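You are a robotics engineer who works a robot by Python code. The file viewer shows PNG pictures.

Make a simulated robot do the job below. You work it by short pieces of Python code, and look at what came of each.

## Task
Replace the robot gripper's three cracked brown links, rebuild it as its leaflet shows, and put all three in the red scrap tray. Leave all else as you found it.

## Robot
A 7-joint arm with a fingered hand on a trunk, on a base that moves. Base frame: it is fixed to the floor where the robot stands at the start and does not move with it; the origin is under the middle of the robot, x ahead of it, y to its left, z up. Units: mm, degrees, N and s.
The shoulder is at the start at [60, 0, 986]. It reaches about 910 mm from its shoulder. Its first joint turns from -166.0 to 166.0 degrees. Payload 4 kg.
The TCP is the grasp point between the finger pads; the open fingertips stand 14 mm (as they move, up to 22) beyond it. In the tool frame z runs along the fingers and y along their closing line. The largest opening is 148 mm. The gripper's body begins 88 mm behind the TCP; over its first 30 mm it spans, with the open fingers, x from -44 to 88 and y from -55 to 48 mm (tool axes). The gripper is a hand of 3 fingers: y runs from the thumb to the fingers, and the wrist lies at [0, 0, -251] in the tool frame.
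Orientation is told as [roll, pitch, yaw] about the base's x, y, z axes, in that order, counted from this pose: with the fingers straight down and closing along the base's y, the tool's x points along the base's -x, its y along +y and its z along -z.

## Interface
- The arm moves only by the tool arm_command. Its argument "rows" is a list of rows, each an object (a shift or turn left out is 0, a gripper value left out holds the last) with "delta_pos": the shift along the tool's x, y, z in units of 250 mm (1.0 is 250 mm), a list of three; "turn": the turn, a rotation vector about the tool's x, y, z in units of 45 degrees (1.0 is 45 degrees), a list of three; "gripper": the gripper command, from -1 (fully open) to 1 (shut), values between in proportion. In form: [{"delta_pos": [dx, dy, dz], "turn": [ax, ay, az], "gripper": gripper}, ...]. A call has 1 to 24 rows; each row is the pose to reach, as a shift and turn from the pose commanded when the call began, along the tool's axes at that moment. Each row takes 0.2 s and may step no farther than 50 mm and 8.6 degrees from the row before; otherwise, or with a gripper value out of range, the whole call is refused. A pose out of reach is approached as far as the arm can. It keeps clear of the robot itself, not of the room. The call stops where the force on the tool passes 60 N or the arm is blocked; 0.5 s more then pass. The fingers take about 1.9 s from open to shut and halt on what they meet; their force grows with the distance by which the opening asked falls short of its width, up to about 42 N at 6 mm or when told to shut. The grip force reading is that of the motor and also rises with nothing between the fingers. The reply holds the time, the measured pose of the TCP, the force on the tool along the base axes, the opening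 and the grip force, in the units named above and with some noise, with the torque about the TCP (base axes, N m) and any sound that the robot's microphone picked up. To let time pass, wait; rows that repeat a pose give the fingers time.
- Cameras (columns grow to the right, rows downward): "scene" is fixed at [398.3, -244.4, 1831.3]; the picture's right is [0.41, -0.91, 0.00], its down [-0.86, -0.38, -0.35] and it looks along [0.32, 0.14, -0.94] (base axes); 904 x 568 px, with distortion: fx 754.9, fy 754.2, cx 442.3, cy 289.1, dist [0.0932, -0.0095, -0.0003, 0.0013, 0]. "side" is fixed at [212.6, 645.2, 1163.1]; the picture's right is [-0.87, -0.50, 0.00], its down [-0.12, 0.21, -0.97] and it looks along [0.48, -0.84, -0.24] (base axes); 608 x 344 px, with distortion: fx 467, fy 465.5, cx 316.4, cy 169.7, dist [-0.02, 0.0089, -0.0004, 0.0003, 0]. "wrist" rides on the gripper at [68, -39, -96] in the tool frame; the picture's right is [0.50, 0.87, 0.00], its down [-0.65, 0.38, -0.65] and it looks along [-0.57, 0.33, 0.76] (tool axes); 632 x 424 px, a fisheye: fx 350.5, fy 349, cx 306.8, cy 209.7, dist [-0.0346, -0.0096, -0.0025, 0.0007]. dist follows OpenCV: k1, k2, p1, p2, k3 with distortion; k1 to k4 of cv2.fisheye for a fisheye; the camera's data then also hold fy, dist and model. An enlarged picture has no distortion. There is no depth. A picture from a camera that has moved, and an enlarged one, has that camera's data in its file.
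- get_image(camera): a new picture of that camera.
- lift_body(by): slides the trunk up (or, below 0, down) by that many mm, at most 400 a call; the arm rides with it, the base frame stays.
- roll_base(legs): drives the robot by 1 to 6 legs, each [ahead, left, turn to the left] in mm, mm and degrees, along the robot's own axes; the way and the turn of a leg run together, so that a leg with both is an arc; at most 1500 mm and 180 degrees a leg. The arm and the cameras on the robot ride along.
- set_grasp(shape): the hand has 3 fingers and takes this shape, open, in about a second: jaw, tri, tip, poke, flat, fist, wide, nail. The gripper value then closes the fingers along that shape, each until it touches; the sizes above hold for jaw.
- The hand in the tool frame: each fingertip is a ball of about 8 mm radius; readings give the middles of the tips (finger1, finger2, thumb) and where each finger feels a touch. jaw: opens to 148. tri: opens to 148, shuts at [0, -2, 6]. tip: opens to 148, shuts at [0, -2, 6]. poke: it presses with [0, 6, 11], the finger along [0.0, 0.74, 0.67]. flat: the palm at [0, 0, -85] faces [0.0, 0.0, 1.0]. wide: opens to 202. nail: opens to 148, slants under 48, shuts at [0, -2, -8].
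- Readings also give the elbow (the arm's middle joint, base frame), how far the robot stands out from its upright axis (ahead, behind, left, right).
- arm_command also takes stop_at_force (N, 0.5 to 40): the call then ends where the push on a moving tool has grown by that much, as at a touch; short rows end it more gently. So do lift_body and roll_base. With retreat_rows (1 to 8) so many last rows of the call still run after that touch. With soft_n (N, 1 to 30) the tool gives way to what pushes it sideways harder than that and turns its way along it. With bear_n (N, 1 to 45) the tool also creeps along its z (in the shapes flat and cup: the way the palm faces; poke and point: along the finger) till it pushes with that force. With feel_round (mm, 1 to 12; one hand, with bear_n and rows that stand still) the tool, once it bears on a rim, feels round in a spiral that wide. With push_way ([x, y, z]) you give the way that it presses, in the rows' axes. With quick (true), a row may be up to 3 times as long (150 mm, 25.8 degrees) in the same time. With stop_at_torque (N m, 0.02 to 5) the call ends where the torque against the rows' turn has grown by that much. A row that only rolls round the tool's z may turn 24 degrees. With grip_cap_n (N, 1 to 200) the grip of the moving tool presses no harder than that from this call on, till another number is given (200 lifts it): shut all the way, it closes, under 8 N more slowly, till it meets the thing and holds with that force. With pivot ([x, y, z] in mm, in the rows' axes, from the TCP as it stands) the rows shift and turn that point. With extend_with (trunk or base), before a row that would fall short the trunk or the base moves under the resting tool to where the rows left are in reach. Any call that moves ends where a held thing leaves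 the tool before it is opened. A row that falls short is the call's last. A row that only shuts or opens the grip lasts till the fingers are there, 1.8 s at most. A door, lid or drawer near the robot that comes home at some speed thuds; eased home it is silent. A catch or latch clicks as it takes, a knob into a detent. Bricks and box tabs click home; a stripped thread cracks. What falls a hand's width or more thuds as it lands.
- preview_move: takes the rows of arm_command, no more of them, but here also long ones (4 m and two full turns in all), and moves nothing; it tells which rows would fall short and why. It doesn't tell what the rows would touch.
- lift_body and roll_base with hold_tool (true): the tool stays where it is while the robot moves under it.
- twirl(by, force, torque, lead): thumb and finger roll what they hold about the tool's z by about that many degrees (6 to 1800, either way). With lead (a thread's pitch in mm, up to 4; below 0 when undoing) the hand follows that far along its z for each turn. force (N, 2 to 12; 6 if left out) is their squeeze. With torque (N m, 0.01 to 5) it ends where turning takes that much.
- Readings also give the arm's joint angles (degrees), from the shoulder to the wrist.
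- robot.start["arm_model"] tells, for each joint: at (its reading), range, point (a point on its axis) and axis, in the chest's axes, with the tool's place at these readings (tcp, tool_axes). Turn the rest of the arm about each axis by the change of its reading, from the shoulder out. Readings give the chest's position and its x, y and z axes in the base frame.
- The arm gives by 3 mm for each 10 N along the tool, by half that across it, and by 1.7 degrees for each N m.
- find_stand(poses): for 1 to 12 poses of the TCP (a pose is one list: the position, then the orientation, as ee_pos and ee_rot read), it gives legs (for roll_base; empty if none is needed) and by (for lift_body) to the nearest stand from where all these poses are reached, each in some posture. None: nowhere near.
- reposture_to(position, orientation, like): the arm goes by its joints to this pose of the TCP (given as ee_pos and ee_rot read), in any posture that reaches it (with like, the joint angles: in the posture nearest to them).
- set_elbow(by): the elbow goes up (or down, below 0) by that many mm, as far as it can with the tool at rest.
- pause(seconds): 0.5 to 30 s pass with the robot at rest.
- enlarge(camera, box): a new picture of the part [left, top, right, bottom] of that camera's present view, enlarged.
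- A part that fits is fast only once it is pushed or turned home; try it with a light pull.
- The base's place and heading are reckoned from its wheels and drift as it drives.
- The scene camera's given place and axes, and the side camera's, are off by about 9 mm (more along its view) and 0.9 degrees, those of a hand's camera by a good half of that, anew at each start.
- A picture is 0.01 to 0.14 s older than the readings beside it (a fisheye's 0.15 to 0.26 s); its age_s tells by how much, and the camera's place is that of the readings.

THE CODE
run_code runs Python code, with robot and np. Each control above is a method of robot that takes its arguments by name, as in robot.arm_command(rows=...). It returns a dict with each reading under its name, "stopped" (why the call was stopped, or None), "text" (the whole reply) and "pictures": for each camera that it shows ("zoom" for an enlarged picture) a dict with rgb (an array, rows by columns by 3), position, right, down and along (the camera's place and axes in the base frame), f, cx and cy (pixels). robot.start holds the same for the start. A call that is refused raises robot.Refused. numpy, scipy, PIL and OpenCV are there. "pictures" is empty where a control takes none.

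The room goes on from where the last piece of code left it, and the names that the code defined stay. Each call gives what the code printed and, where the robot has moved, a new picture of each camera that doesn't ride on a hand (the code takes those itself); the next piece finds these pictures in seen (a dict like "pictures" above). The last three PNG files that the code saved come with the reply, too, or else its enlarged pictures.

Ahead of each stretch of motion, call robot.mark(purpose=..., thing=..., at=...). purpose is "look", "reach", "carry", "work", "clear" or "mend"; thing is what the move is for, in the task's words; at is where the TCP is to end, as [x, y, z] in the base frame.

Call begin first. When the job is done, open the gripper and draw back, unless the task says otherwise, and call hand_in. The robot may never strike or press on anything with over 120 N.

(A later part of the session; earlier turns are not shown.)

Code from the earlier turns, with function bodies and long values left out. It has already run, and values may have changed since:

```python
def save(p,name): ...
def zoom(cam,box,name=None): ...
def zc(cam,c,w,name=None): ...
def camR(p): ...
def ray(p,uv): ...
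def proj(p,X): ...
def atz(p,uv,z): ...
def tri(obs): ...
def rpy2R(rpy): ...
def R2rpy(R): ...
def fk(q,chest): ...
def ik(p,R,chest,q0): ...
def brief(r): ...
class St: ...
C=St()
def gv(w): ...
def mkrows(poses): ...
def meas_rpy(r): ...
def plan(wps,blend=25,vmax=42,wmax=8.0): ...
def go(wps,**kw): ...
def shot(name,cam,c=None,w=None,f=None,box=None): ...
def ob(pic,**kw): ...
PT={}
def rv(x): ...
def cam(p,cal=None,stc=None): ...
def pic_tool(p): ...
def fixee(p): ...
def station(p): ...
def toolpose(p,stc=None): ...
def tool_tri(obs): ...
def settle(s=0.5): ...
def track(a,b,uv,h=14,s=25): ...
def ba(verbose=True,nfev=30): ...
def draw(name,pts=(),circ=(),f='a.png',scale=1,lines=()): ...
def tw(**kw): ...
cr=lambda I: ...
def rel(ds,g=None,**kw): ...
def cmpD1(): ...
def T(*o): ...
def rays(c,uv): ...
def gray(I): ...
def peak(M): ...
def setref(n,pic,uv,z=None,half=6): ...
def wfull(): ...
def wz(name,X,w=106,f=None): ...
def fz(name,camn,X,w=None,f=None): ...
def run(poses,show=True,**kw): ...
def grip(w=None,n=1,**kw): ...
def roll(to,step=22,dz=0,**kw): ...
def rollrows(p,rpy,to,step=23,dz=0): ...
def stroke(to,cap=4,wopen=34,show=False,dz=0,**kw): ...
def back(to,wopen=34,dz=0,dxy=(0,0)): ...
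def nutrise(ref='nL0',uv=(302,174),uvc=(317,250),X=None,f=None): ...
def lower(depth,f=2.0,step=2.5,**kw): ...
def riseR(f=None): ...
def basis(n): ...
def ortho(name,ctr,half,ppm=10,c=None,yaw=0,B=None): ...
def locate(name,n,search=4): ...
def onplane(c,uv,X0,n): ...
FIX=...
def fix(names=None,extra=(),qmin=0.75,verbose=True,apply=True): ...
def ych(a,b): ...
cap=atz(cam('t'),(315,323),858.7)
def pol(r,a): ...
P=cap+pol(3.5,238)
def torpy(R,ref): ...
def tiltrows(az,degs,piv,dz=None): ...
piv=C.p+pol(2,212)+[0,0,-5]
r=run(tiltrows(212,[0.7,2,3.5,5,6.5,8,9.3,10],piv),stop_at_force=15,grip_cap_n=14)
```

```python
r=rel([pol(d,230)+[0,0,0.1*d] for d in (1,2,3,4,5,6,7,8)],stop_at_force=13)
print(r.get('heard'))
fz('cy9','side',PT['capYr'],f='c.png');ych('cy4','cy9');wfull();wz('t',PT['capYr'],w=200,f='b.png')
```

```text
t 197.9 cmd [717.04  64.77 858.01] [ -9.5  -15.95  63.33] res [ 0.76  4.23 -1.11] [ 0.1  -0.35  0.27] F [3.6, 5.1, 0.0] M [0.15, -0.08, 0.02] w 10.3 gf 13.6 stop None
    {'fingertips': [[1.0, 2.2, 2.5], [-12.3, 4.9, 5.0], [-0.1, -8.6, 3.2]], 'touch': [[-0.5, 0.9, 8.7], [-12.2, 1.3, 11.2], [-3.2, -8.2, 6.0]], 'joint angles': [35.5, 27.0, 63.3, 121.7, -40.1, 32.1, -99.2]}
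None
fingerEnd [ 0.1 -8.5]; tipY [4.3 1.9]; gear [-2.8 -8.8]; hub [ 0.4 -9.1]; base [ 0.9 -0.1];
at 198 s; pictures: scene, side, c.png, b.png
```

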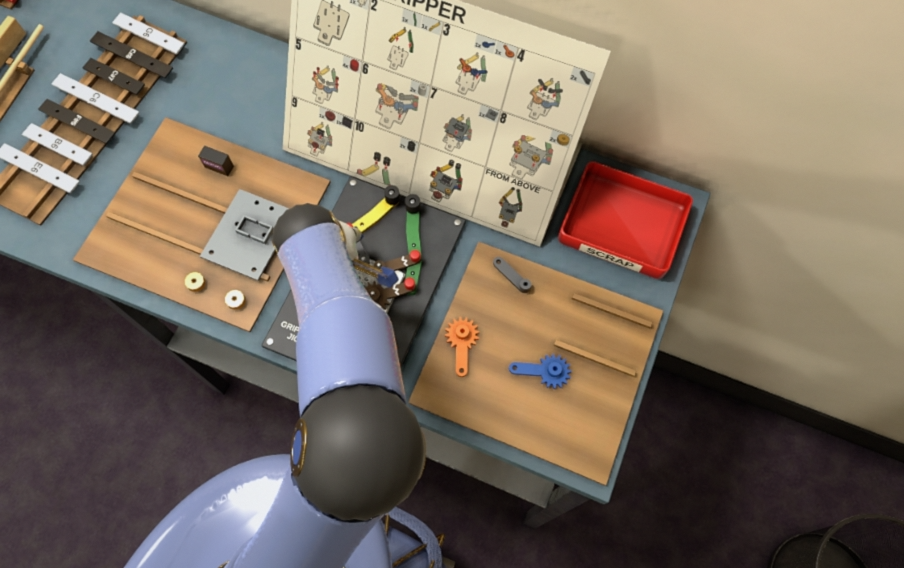

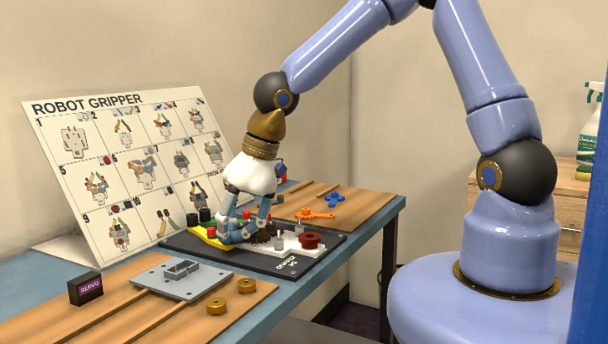

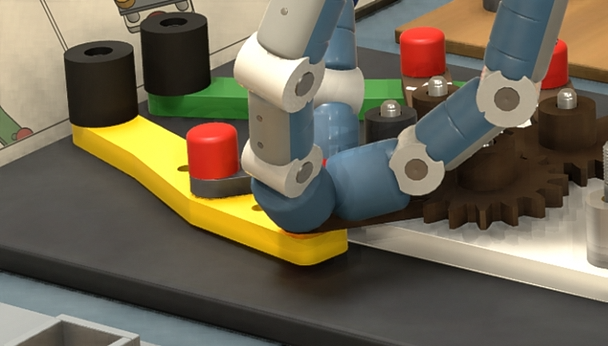

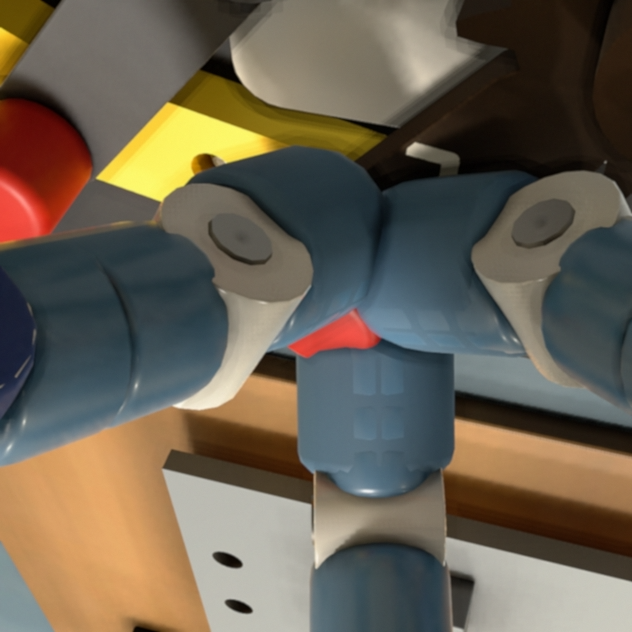

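```python
robot.mark(purpose='mend',thing='yellow finger lifted by its cap',at=[724,72.5,860])
p0,e0=C.p.copy(),C.rpy.copy();p1=np.array([722.2,70.9,857.0]);p2=np.array([724.3,73.2,858.6])
rows=[(p0+(p1-p0)*t,e0,None) for t in (0.3,0.7,1)]+[(p1+(p2-p1)*t,e0+(np.array([0,0,62])-e0)*t,None) for t in (0.12,0.35,0.6,0.85,1)]
r=run(rows,grip_cap_n=4,stop_at_force=20)
r=grip(24)
fz('cy10','side',PT['capYr'],f='c.png');ych('cy4','cy10');a,R=fix(FIX+['gh1','gh2']);wz('t',PT['capYr'],w=200,f='b.png')
```

```text
t 199.9 cmd [724.3  73.2 858.6] [ 0.  0. 62.] res [-1.1  0.1 -0.7] [ 0.  -0.1 -0.1] F [-3.2, -2.9, 0.9] M [-0.02, 0.02, 0.0] w 8.7 gf 3.9 stop None
    {'fingertips': [[3.7, 1.7, 2.5], [-9.4, 8.1, 5.2], [-0.4, -9.7, 5.1]], 'touch': [[3.4, 0.4, 7.9], [-8.2, 3.7, 8.4], [-0.9, -8.6, 4.7]], 'joint angles': [21.4, 37.9, 58.0, 102.1, -36.5, 61.0, -102.0]}
t 201.4 cmd [724.3  73.2 858.6] [ 0.  0. 62.] res [-0.9  1.2  0.1] [-0.1 -0.1 -0.1] F [1.1, 0.0, 2.5] M [0.0, 0.02, 0.01] w 23.7 gf 0.1 stop None
    {'mean force': [-0.7, -0.68, 0.98], 'fingertips': [[15.4, 8.9, 5.4], [-18.0, 10.0, 5.4], [0.2, -19.5, 6.2]], 'touch': [[15.4, 6.3, 14.1], None, None], 'joint angles': [21.3, 38.0, 58.0, 101.9, -36.6, 61.0, -102.0]}
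fingerEnd [-4.7  1.5]; tipY [16.   0.3]; gear [-4.9  2.8]; hub [-1.9  1.3]; base [-0.9 -0.2]; 
fix [724.17  73.63 859.01] [-0.17 -0.09 62.01] sd [0.38 0.23 0.28] cmd [724.3  73.2 858.6] [ 0.  0. 62.] corr [ 0.   -1.32  0.14 -0.   -0.08  0.09]
    [('txtG', 0.98, 0.1), ('rFL', 0.93, 0.2), ('rRL', 0.9, 0.5)]
at 201 s; pictures: scene, side, c.png, b.png
```

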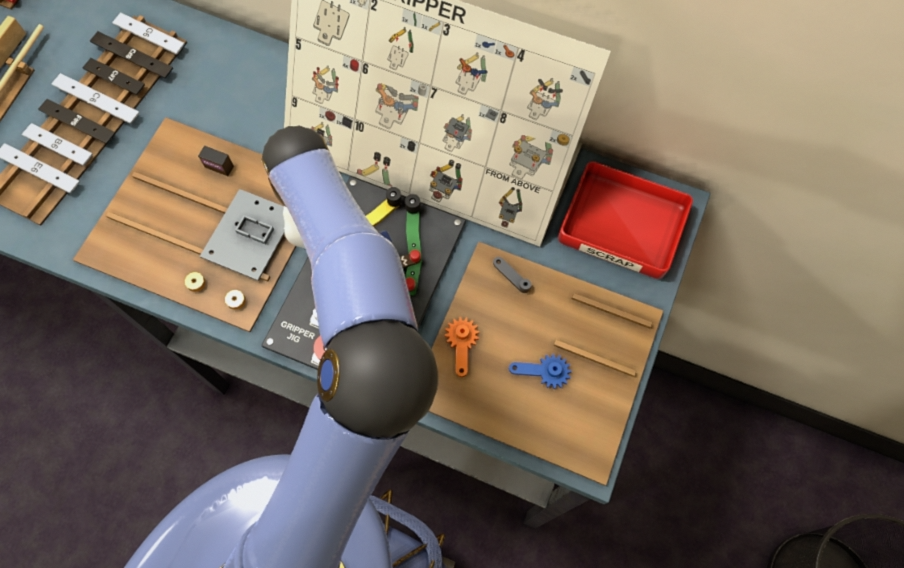

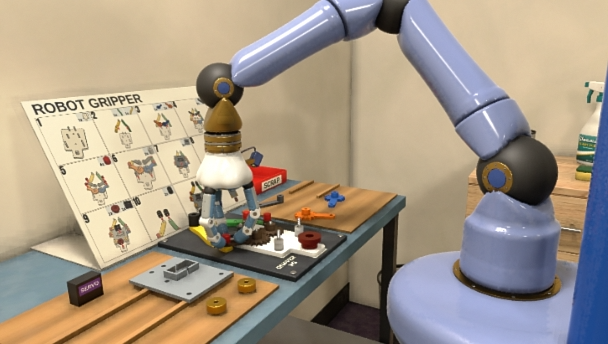

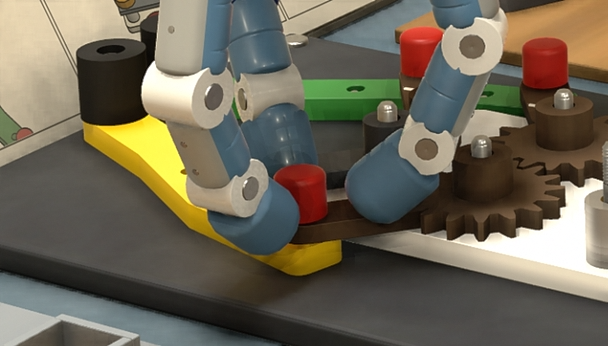

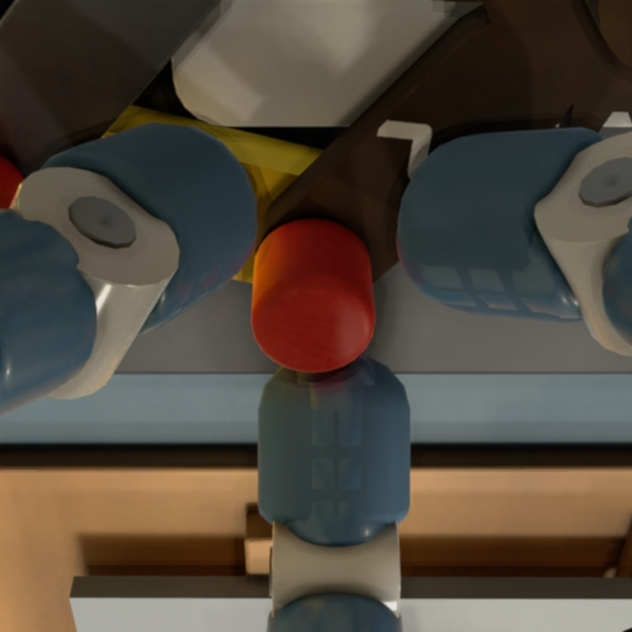

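```python
cap=atz(cam('t'),(313,331),858.7);print(cap)
def lean(az,deg,yaw): return torpy(rv(np.cross([0,0,1.],pol(1,az))*deg)@rpy2R([0,0,yaw]),yaw)
def pinchpose(cap,az,deg,yaw,zc,e=6):
    """pose whose two far tips pinch the cap at height zc"""
    E=lean(az,deg,yaw);Q=rv(np.cross([0,0,1.],pol(1,az))*deg)
    return np.array([cap[0],cap[1],zc])+Q@(pol(e,az)+[0,0,6]),E
robot.mark(purpose='work',thing='left rear red cap',at=[721,71,861])
P,E=pinchpose(cap,216,-6,66,852.8);print(P,E)
r=go([dict(p=C.p+[0,0,2],v=3,b=1),dict(p=P,rpy=E,v=3)],wmax=3)
r=grip(8,n=2,grip_cap_n=10)
fz('cy11','side',PT['capYr'],f='c.png');ych('cy10','cy11');wfull();wz('t',PT['capYr'],w=200,f='b.png')
```

```text
[726.29  76.25 858.7 ]
[721.97  73.12 859.39] [ 3.01  5.19 66.14]
t 202.8 cmd [721.97  73.12 859.39] [ 3.01  5.19 66.14] res [ 1.03  2.38 -1.29] [-0.01  0.11  0.16] F [0.6, -0.1, -0.5] M [0.01, -0.01, 0.0] w 23.5 gf 0.0 stop None
    {'fingertips': [[16.7, 10.8, 4.7], [-18.0, 10.0, 5.4], [0.2, -19.5, 6.2]], 'joint angles': [17.5, 41.6, 56.9, 96.2, -36.6, 69.6, -106.2]}
t 204.2 cmd [721.97  73.12 859.39] [ 3.01  5.19 66.14] res [ 0.93  2.28 -1.39] [-0.01 -0.09 -0.04] F [-0.1, -0.6, 0.4] M [0.03, -0.05, 0.0] w 14.1 gf 6.8 stop None
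    {'mean force': [0.24, 0.07, 0.26], 'fingertips': [[8.1, 4.9, 4.3], [-11.2, 8.4, 5.0], [-0.5, -13.6, 4.5]], 'touch': [[1.7, 1.0, 3.4], [-8.9, 3.6, 4.5], [-1.6, -8.8, 5.1]], 'joint angles': [17.6, 41.5, 56.9, 96.2, -36.6, 69.6, -106.1]}
fingerEnd [16.  -7.7]; tipY [-4.9  1. ]; gear [-0.2 -3.7]; hub [-0.3 -1.8]; base [-0.  -0.1];
at 204 s; pictures: scene, side, c.png, b.png
```

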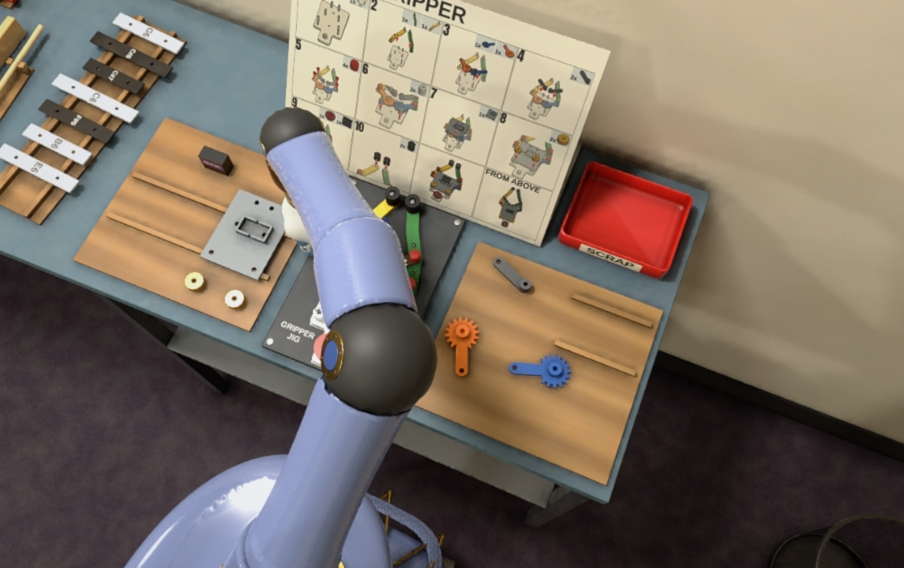

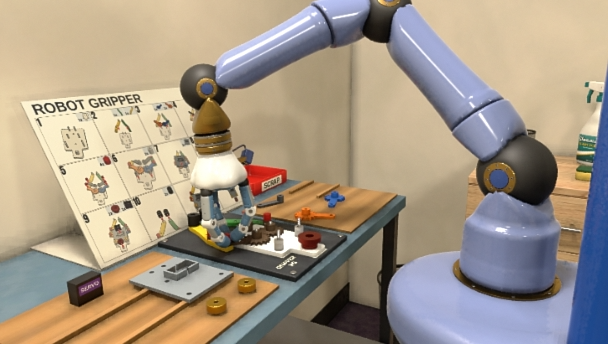

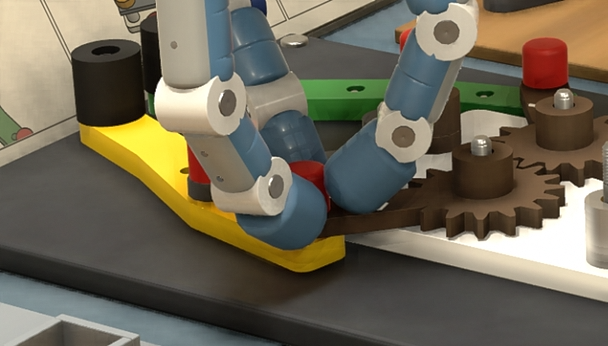

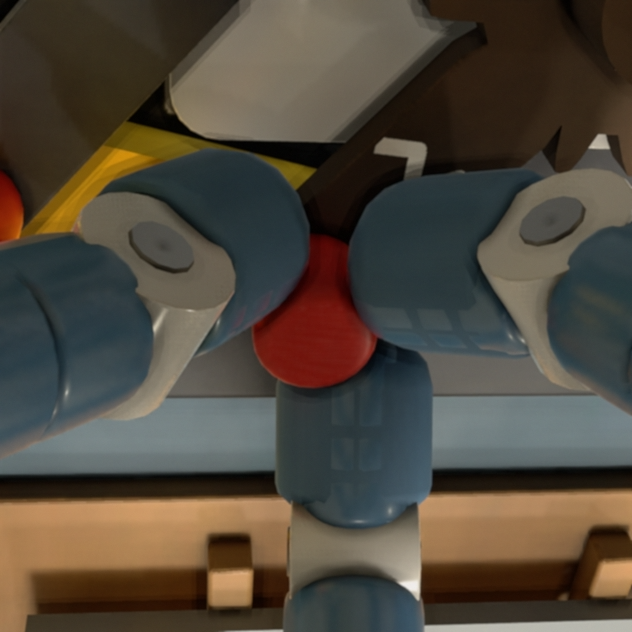

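```python
piv=C.p+pol(-5.0,216)+[0,0,-5.2]
degs=[1,3.5,6.5,9.5,12.5,15.5,18,20]
rows=tiltrows(216,degs,piv,dz=[-0.8,-1.5,-1.8,-1.8,-1.6,-1.4,-1.2,-1.0])
rows=[(p+pol(2.5,216)*d/20,e,g) for (p,e,g),d in zip(rows,degs)]
r=run(rows,stop_at_force=18)
print(r.get('heard'))
fz('cy12','side',PT['capYr'],f='c.png');ych('cy10','cy12');wfull();wz('t',PT['capYr'],w=200,f='b.png')
```

```text
t 206.3 cmd [718.75  70.78 856.37] [ -7.11 -12.09  66.75] res [-0.75  0.72 -1.07] [0.01 0.19 0.15] F [2.9, -0.3, 0.9] M [0.0, 0.05, 0.02] w 13.0 gf 9.9 stop None
    {'fingertips': [[6.5, 3.3, 1.5], [-12.5, 6.8, 6.1], [-0.6, -13.9, 5.6]], 'touch': [[2.1, 1.1, 9.1], [-9.9, 0.8, 4.8], [-2.4, -10.8, 4.9]], 'joint angles': [32.4, 30.7, 62.9, 116.6, -39.1, 40.3, -103.9]}
None
fingerEnd [ 5.6 -0.9]; tipY [-2.8  1. ]; gear [ 0.7 -0.6]; hub [ 0.1 -0.2]; base [ 0.1 -0.1];
at 206 s; pictures: scene, side, c.png, b.png
```

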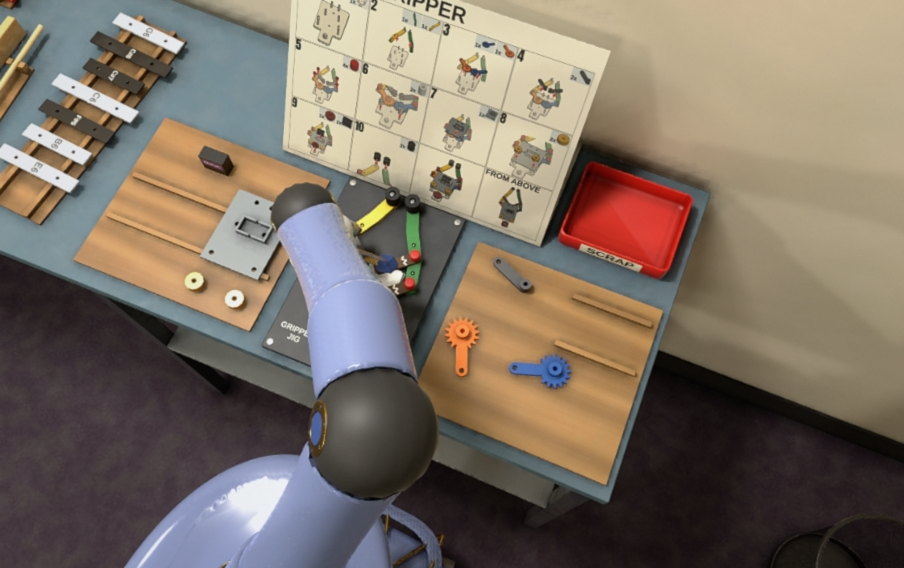

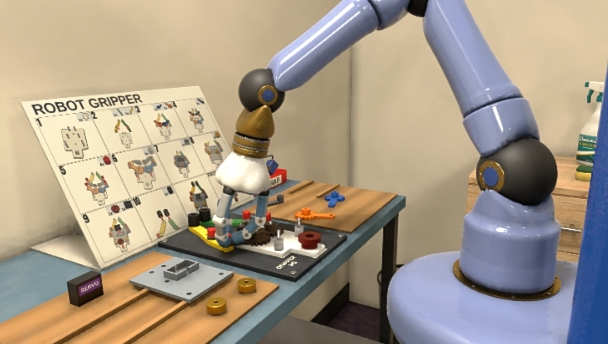

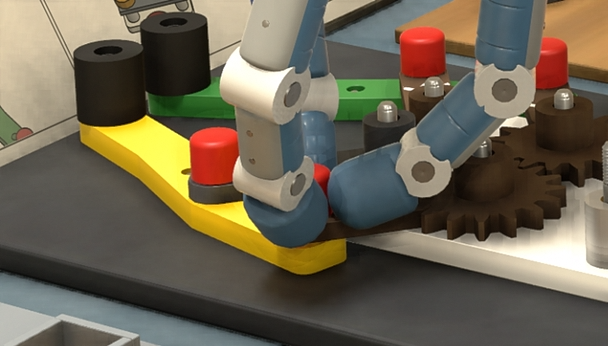

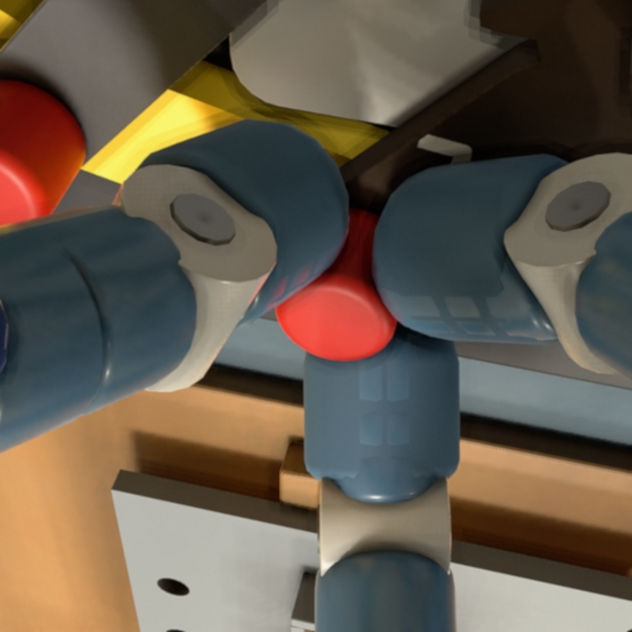

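```python
r=grip(24,show=False,grip_cap_n=5) if False else None
p0,e0=C.p.copy(),C.rpy.copy();p2=np.array([723.0,73.6,861.0])
rows=[(p0+(p2-p0)*t,e0+(np.array([0,0,66])-e0)*t,None) for t in (0.15,0.4,0.7,0.92,1)]
rows=[(p,e,gv(w)) for (p,e,_),w in zip(rows,(16,20,24,26,26))]
r=run(rows+[(p2+[0,0,4],np.array([0,0,66.]),gv(30))],grip_cap_n=5,stop_at_force=20)
cap=np.array([726.0,75.5,858.7]);AZ=215
P=cap+pol(14,AZ);P[2]=880
r=go([dict(p=C.p+[0,0,14],v=8,b=5),dict(p=P,rpy=lean(AZ,-4,5),w=47,v=8)])
settle();a,R=fix(FIX+['gh1','gh2']);wz('t',cap,w=200,f='b.png');fz('cy13','side',PT['capYr'],f='c.png');ych('cy0','cy13')
```

```text
t 207.9 cmd [723.   73.6 865. ] [ 0.  0. 66.] res [-1.   0.7 -1.9] [-0.2 -0.1  0.1] F [0.3, 1.0, -0.5] M [0.02, -0.01, 0.0] w 30.8 gf 0.1 stop None
    {'fingertips': [[19.9, 10.8, 5.0], [-19.6, 11.3, 6.1], [-0.2, -22.9, 5.5]], 'joint angles': [22.0, 37.5, 59.1, 102.1, -36.6, 61.7, -106.0]}
t 210.5 cmd [714.53  67.47 880.  ] [-2.    3.46  4.94] res [ 1.97  1.93 -1.3 ] [ 0.   -0.16  0.06] F [0.2, -0.5, 0.3] M [-0.03, 0.01, -0.01] w 47.0 gf 0.0 stop None
    {'fingertips': [[26.7, 15.8, 6.1], [-26.4, 16.3, 6.3], [0.5, -30.9, 6.1]], 'joint angles': [13.2, 31.6, 46.1, 98.9, -25.2, 64.5, -53.8]}
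pause: pos [716.4, 69.5, 878.7] [-2.0, 3.4, 5.2] res [ 1.87  2.03 -1.3 ] F [0.1, 0.6, -0.2] M [0.0, -0.01, 0.0] w 47.0 0.0 [[26.7, 15.8, 6.1], [-26.4, 16.3, 6.3], [0.5, -30.9, 6.1]]
fix [715.17  67.71 880.47] [-1.99  3.42  5.22] sd [0.34 0.27 0.36] cmd [714.53  67.47 880.  ] [-2.    3.46  4.94] corr [-0.97 -0.85  1.32 -0.01  0.    0.03]
    [('rFL', 0.93, 0.1), ('rFR', 0.89, 0.2), ('lf0', 0.98, 0.2), ('lf7', 1.0, 0.0), ('gh2', 0.86, 0.3)]
fingerEnd [-2.6  0. ]; tipY [ 1.7 -1.3]; gear [-1.8  0.9]; hub [-2.   0.9]; base [-1.1 -0.1];
at 211 s; pictures: scene, side, b.png, c.png
```

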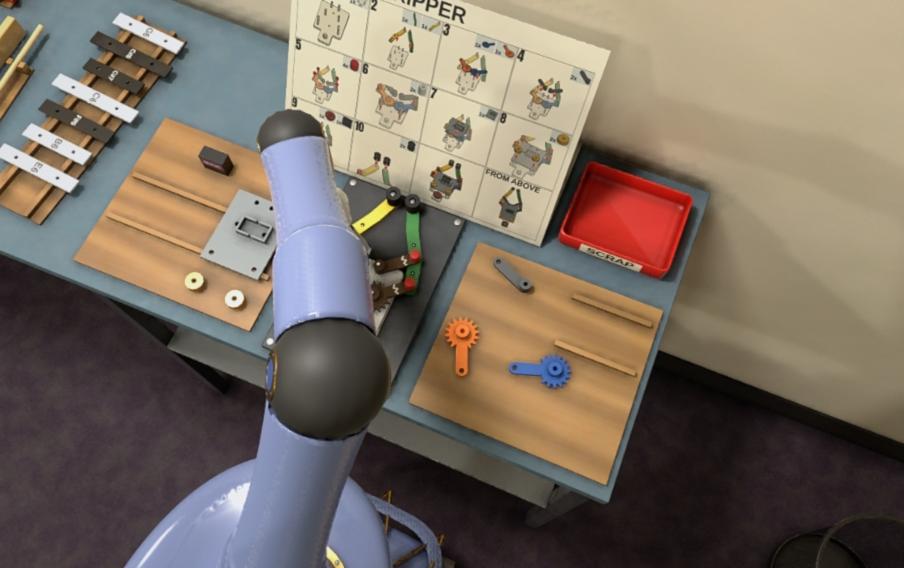

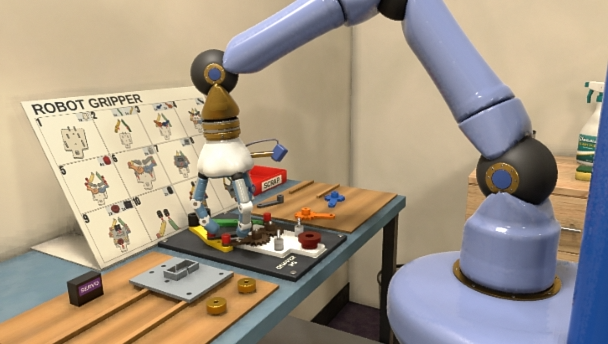

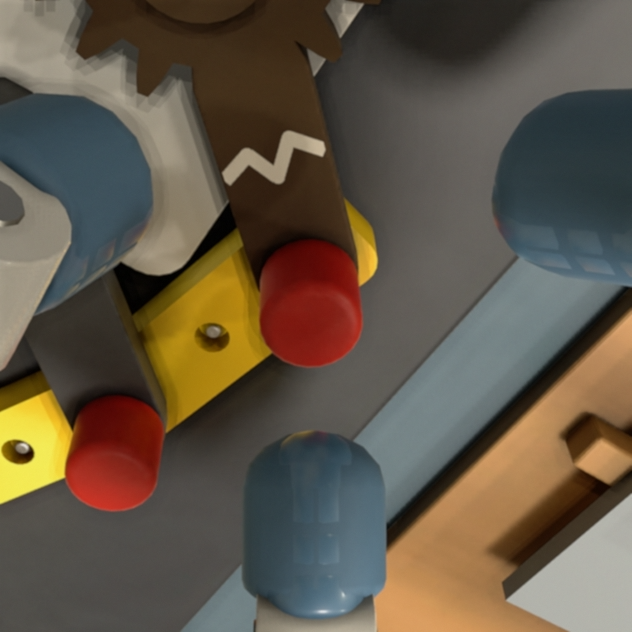

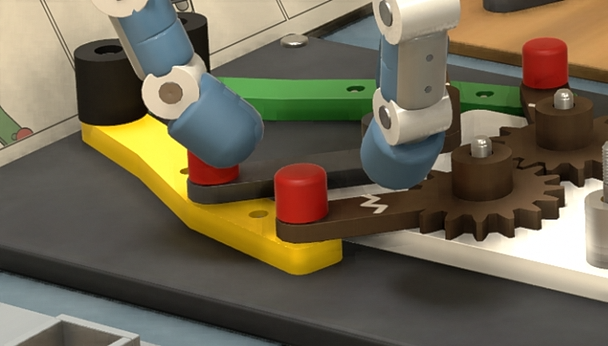

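```python
cap=atz(cam('t'),(312,328),858.7);print(cap);AZ=211
P=cap+pol(14,AZ);P[2]=861.4
r=go([dict(p=P+[0,0,9],rpy=lean(AZ,-4,1),v=6,b=3),dict(p=P,rpy=lean(AZ,-4,1),v=5)],stop_at_force=4)
r=grip(n=2,grip_cap_n=8);print(r.get('heard'))
fz('cy14','side',PT['capYr'],f='c.png');ych('cy13','cy14');wfull();wz('t',PT['capYr'],w=200,f='b.png')
```

```text
[726.56  75.68 858.7 ]
t 212.3 cmd [714.56  68.47 861.4 ] [-2.    3.46  0.94] res [-1.96  0.83 -0.9 ] [ 0.   -0.06  0.26] F [-1.4, 0.1, -0.6] M [0.02, 0.02, 0.02] w 47.0 gf 0.0 stop None
    {'fingertips': [[26.7, 15.8, 6.1], [-26.4, 16.3, 6.3], [0.5, -30.9, 6.1]], 'joint angles': [12.1, 32.6, 44.4, 100.6, -25.6, 61.7, -49.5]}
t 215.4 cmd [714.56  68.47 861.4 ] [-2.    3.46  0.94] res [-1.46  1.43 -1.6 ] [ 0.   -0.16  0.26] F [2.1, 1.9, -0.2] M [0.0, -0.01, -0.03] w 5.6 gf 7.5 stop None
    {'mean force': [0.59, 0.44, -0.01], 'fingertips': [[6.8, 6.3, 6.9], [-22.3, 12.6, 4.3], [0.5, -2.4, 5.5]], 'touch': [None, [-17.0, 8.5, 4.2], None], 'joint angles': [12.0, 32.7, 44.3, 100.5, -25.6, 61.7, -49.4]}
None
fingerEnd [ 6.5 -3.1]; tipY [-16.   -3.6]; gear [ 4.  -2.2]; hub [ 1.9 -1.6]; base [-15.   -4.1];
at 215 s; pictures: scene, side, c.png, b.png
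```

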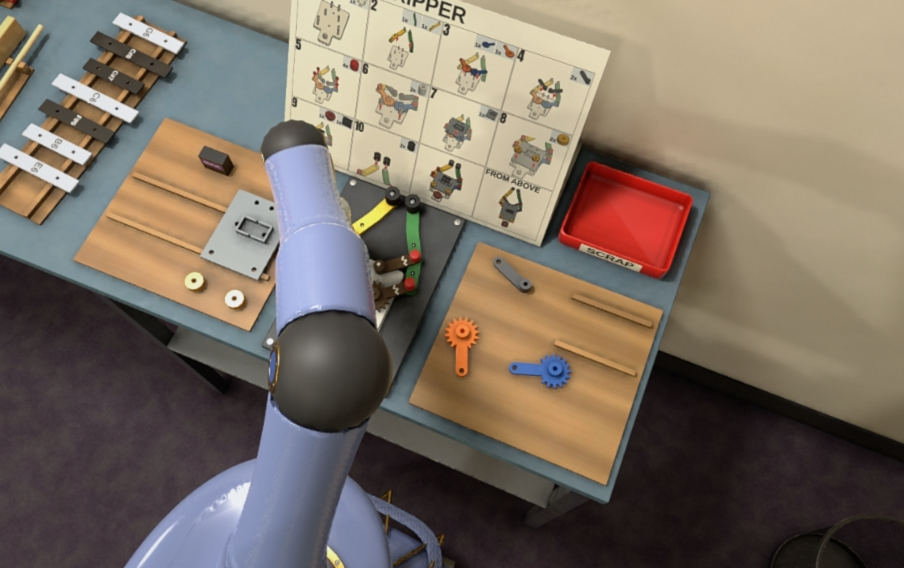

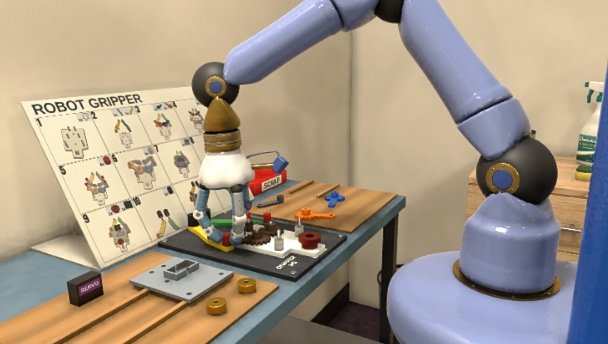

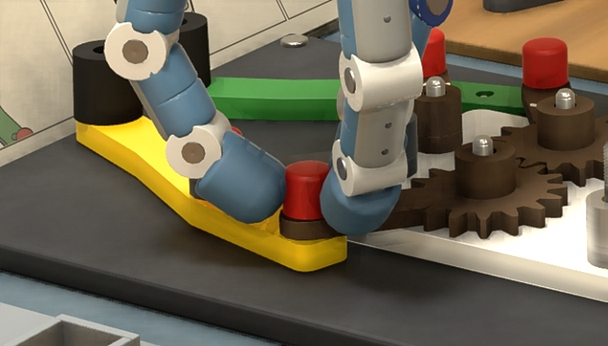

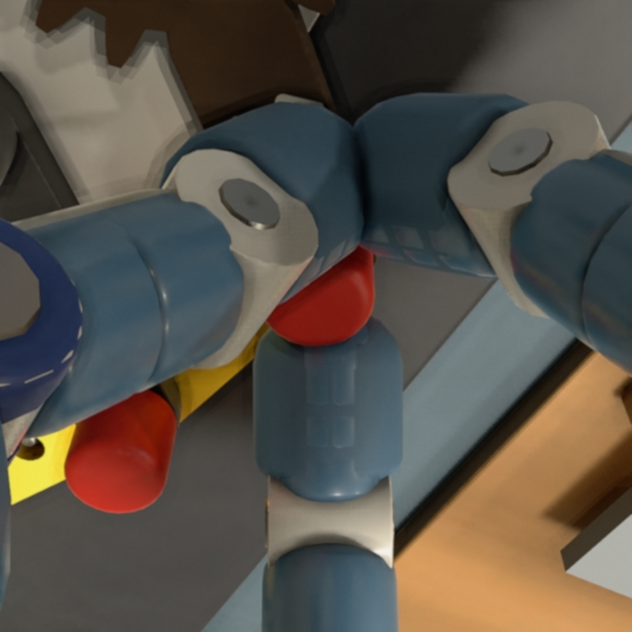

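```python
piv=C.p+pol(-21,AZ)+[0,0,-6]
r=run(tiltrows(AZ,[1,3,5,7,8],piv,dz=[-0.4,-0.8,-1,-1,-1]),stop_at_force=20,grip_cap_n=20);print(r.get('heard'))
fz('cy15','side',PT['capYr'],f='a.png');ych('cy13','cy15')
if not r.get('heard'):
    piv=C.p+pol(-21,AZ)+[0,0,-6]
    r=run(tiltrows(AZ,[1,3,5,6.5,7],piv),stop_at_force=25,grip_cap_n=32);print(r.get('heard'))
fz('cy16','side',PT['capYr'],f='c.png');ych('cy13','cy16');wfull();wz('t',PT['capYr'],w=200,f='b.png')
```

```text
t 216.9 cmd [714.02  68.15 857.42] [ 2.   -3.46  0.94] res [-1.82  5.35 -0.72] [-0.   -0.24  0.66] F [-2.4, 11.8, 4.4] M [0.02, -0.04, 0.16] w 1.5 gf 20.5 stop None
    {'fingertips': [[-10.3, 9.3, -0.2], [-16.3, 5.1, 2.6], [0.3, 4.7, 1.2]], 'joint angles': [15.7, 27.8, 45.8, 108.5, -25.5, 49.8, -49.5], 'heard': 'pop, pop'}
pop, pop
fingerEnd [ 8.1 -8. ]; tipY [ 3.4 -3.3]; gear [ 5.  -6.1]; hub [ 4.2 -6.1]; base [-8.4 -4.9]; 
fingerEnd [ 8.1 -8. ]; tipY [ 3.3 -3.3]; gear [ 5.  -6.2]; hub [ 4.2 -6.2]; base [-8.4 -4.9];
at 217 s; pictures: scene, side, a.png, c.png, b.png
```

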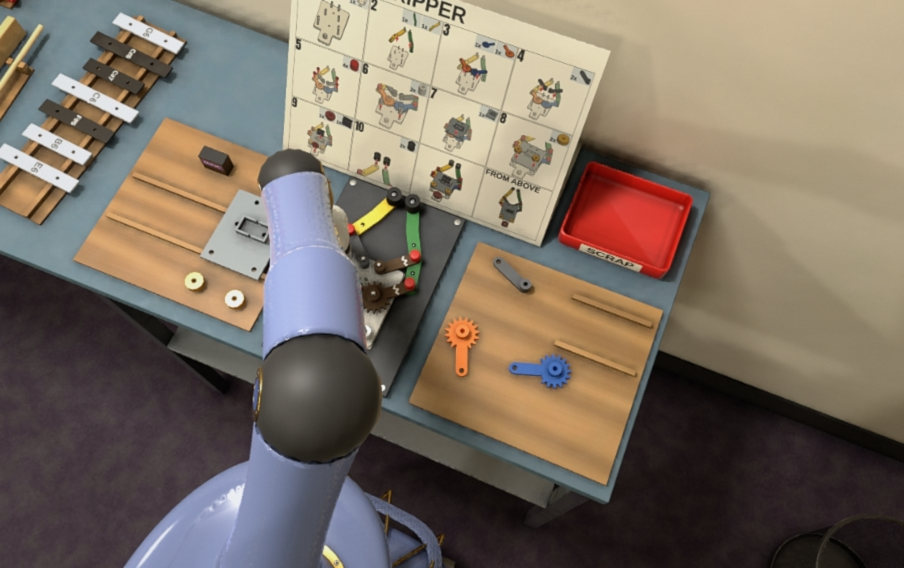

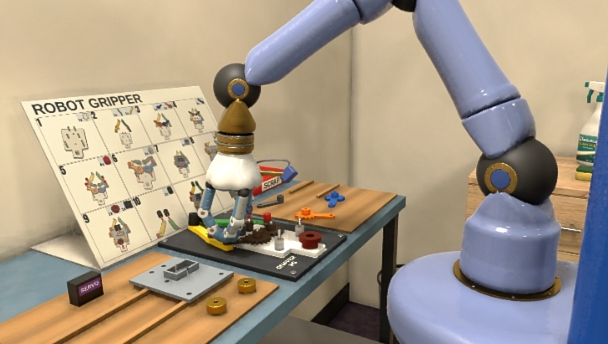

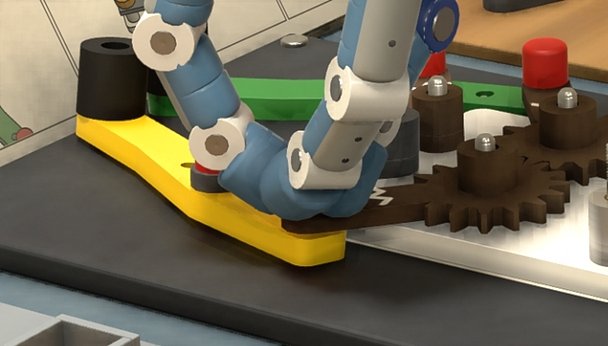

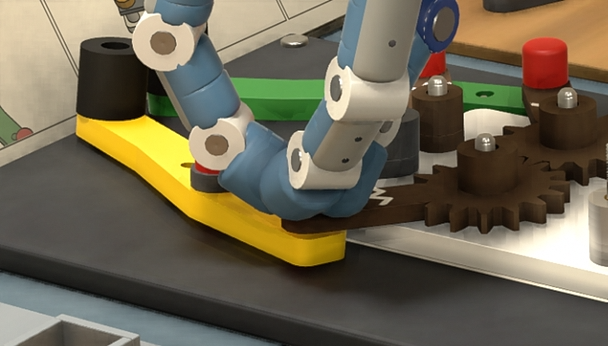

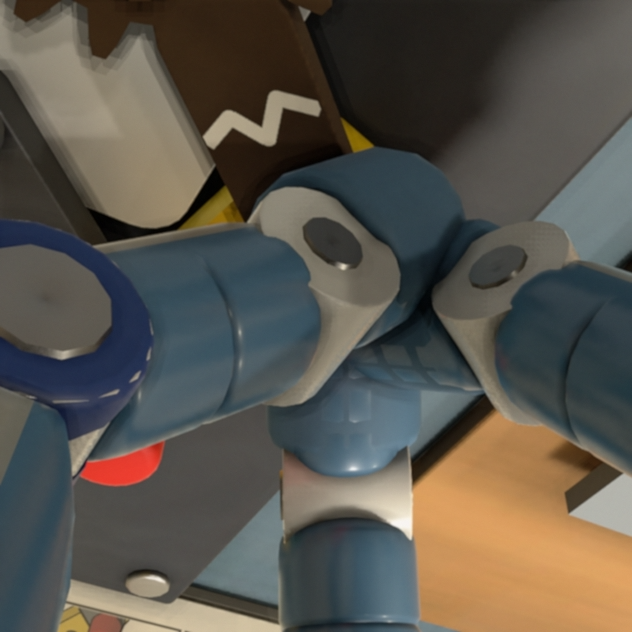

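```python
robot.mark(purpose='clear',thing='left rear red cap',at=[716,70,862])
r=grip(n=3,grip_cap_n=8)
fz('cy17','side',PT['capYr'],f='a.png');ych('cy13','cy17')
```

```text
t 218.0 cmd [714.02  68.15 857.42] [ 2.   -3.46  0.94] res [-1.82  5.95  1.08] [-0.   -0.34  0.66] F [-1.0, 11.2, 6.4] M [0.01, -0.1, 0.04] w 0.2 gf 8.3 stop None
    {'mean force': [-1.4, 12.2, 5.23], 'fingertips': [[-8.9, 8.9, 1.3], [-16.4, 6.3, 3.2], [-0.2, 4.3, 2.5]], 'touch': [[-8.1, 6.3, 2.9], [-13.2, 7.0, 6.1], None], 'joint angles': [15.9, 27.7, 45.9, 108.7, -25.5, 49.7, -49.5]}
fingerEnd [ 7.9 -8.2]; tipY [ 5.3 -3.8]; gear [ 4.9 -6.8]; hub [ 4.2 -6.4]; base [-7.4 -4.9];
at 218 s; pictures: scene, side, a.png
```

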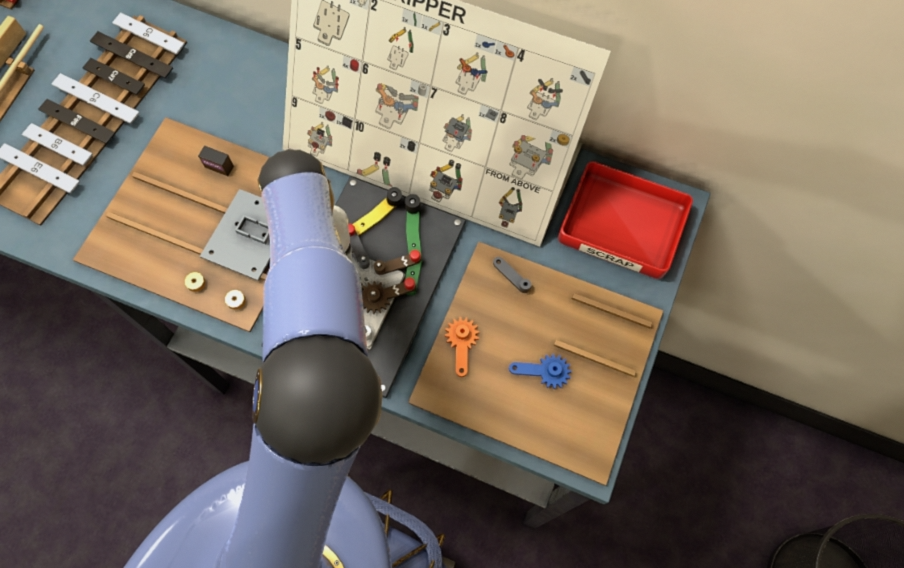

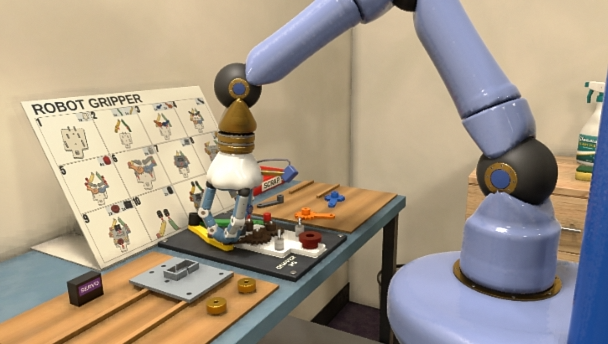

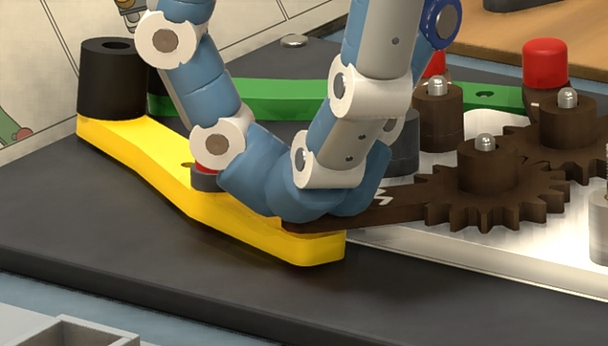

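```python
p0,e0=C.p.copy(),C.rpy.copy();p2=np.array([715.0,69.0,861.5]);e2=lean(AZ,0,1)
rows=[(p0+(p2-p0)*t,e0+(e2-e0)*t,gv(w)) for t,w in zip((0.1,0.25,0.45,0.65,0.85,1,1),(4,10,18,26,36,46,46))]
r=run(rows,grip_cap_n=4);print(r.get('heard'))
fz('cy18','side',PT['capYr'],f='c.png');ych('cy13','cy18');wfull();wz('t',PT['capYr'],w=200,f='b.png')
```

```text
t 221.3 cmd [715.   69.  861.5] [0. 0. 1.] res [-2.2 -0.3 -1.4] [ 0.2 -0.1  0.3] F [0.1, 0.1, 0.1] M [0.0, 0.0, 0.03] w 46.9 gf 0.0 stop None
    {'fingertips': [[26.5, 16.0, 5.7], [-29.0, 16.2, 6.2], [0.5, -30.1, 5.4]], 'joint angles': [14.2, 30.1, 45.0, 104.4, -25.2, 55.9, -49.9]}
None
fingerEnd [ 5.8 -0.7]; tipY [-11.5   2.8]; gear [ 4.6 -0. ]; hub [ 3.6 -0.7]; base [-13.9  -5.1];
at 221 s; pictures: scene, side, c.png, b.png
```

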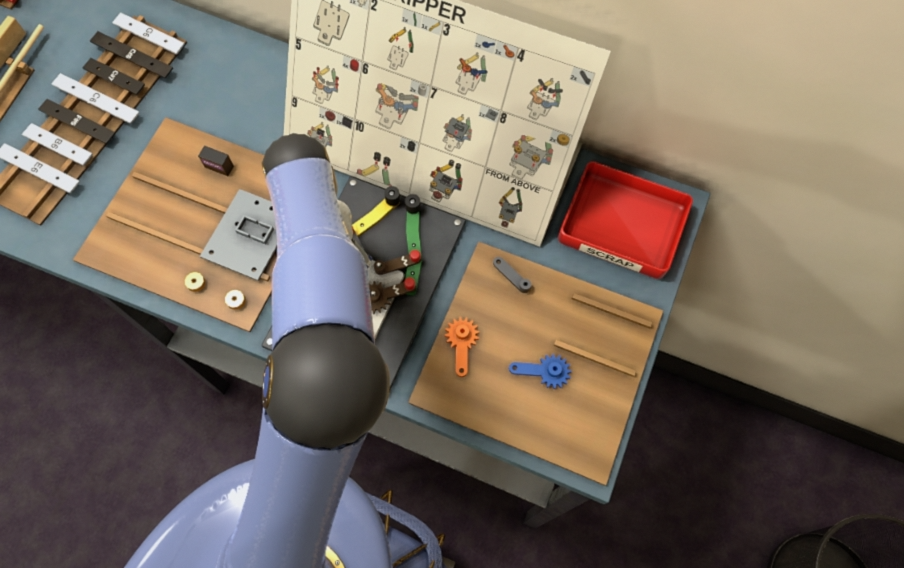

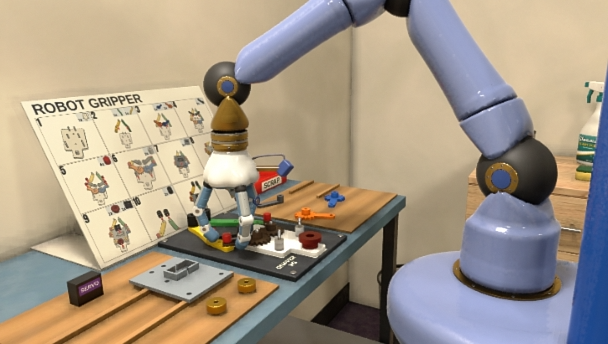

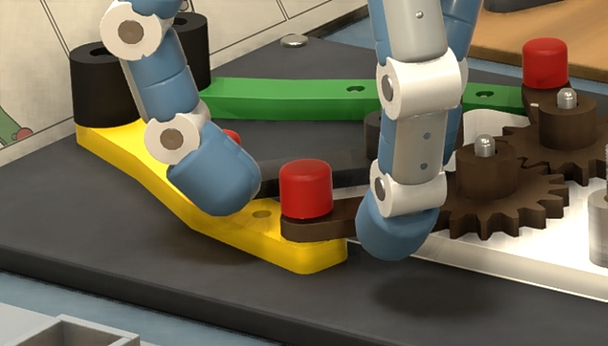

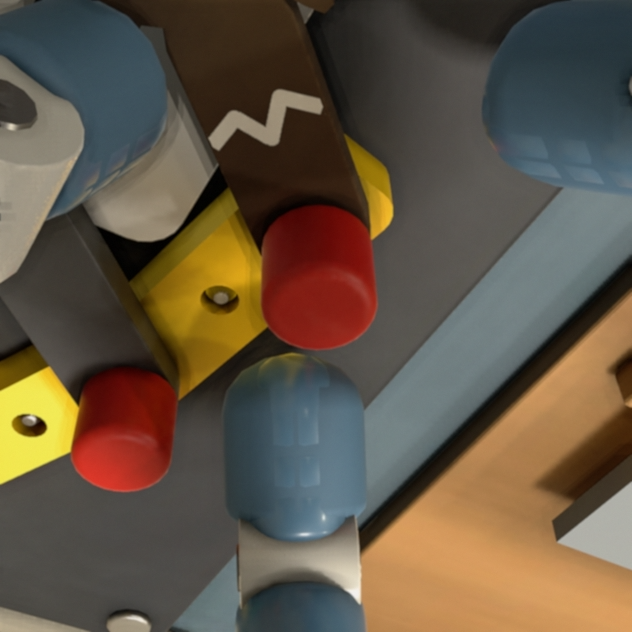

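```python
a,R=fix(FIX+['gh1','gh2']);wz('t',PT['capYr'],w=200)
cap=atz(cam('t'),(320,308),859.9);print(cap,T('t',(320,308),'cy18',(306,169)))
robot.mark(purpose='reach',thing='left rear red cap',at=[*cap[:2],862])
mid=(C.p+cap)/2
r=go([dict(p=[mid[0],mid[1],865],w=32,v=3,b=3),dict(p=[*cap[:2],862],yaw=0,w=23,v=3)],stop_at_force=4)
r=grip(n=2,grip_cap_n=3)
fz('cy19','side',PT['capYr'],f='a.png')
robot.mark(purpose='carry',thing='left rear red cap',at=[806,165,843])
r=rel([[0,0,1],[0,0,2.5],[0,0,4]],stop_at_force=3)
fz('cy20','side',PT['capYr'],f='c.png');ych('cy19','cy20');wfull();wz('t',PT['capYr'],w=200,f='b.png')
```

```text
fix [713.81  67.63 861.54] [ 0.17 -0.03  1.36] sd [0.34 0.28 0.32] cmd [715.   69.  861.5] [0. 0. 1.] corr [ 0.52 -1.05  0.73 -0.02  0.02  0.05]
    [('rFL', 0.9, 0.0), ('rFR', 0.86, 0.2), ('lf0', 0.92, 0.3), ('lf6', 0.81, 0.1), ('lf7', 1.0, 0.1), ('gh2', 0.78, 0.3)]
[724.03  74.91 859.9 ] (array([724.22,  74.99, 859.98]), [0.21, 0.21])
t 223.2 cmd [724.03  74.91 862.  ] [0. 0. 0.] res [-0.23  2.19 -0.1 ] [0.2 0.  0.2] F [0.0, 0.1, 0.6] M [-0.03, -0.05, -0.01] w 24.0 gf 0.0 stop None
    {'fingertips': [[16.0, 8.6, 5.0], [-17.3, 10.4, 4.8], [0.3, -19.4, 5.4]], 'joint angles': [12.3, 31.7, 44.2, 101.5, -25.7, 57.3, -48.6]}
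t 224.4 cmd [724.03  74.91 862.  ] [0. 0. 0.] res [-0.23  1.79 -0.1 ] [0.2 0.  0.2] F [0.1, -1.2, 0.4] M [-0.06, -0.04, 0.01] w 10.5 gf 2.5 stop None
    {'mean force': [0.39, -0.29, 0.22], 'fingertips': [[10.9, 6.3, 6.2], [-13.5, 8.0, 6.0], [-0.2, -13.1, 6.3]], 'touch': [[5.4, 3.0, 5.0], [-8.6, 5.0, 4.7], [-1.6, -7.4, 5.5]], 'joint angles': [12.3, 31.7, 44.2, 101.5, -25.7, 57.3, -48.6]}
t 225.3 cmd [724.03  74.91 866.  ] [0. 0. 0.] res [ 0.07  1.99 -1.1 ] [0.2 0.  0.2] F [-0.8, -1.1, -0.4] M [-0.01, -0.02, -0.02] w 10.1 gf 2.8 stop None
    {'fingertips': [[10.9, 6.3, 6.2], [-13.5, 8.0, 6.0], [-0.2, -13.1, 6.3]], 'touch': [[4.4, 2.7, 5.4], [-8.2, 4.4, 6.1], [-1.0, -6.9, 5.8]], 'joint angles': [12.3, 31.6, 44.3, 101.1, -25.5, 57.9, -48.8]}
fingerEnd [ 0.3 -0.6]; tipY [-2.9 -8.9]; gear [-0.4 -0.9]; hub [-0.1 -0.6]; base [-0.3 -0.1];
at 225 s; pictures: scene, side, a.png, c.png, b.png
```

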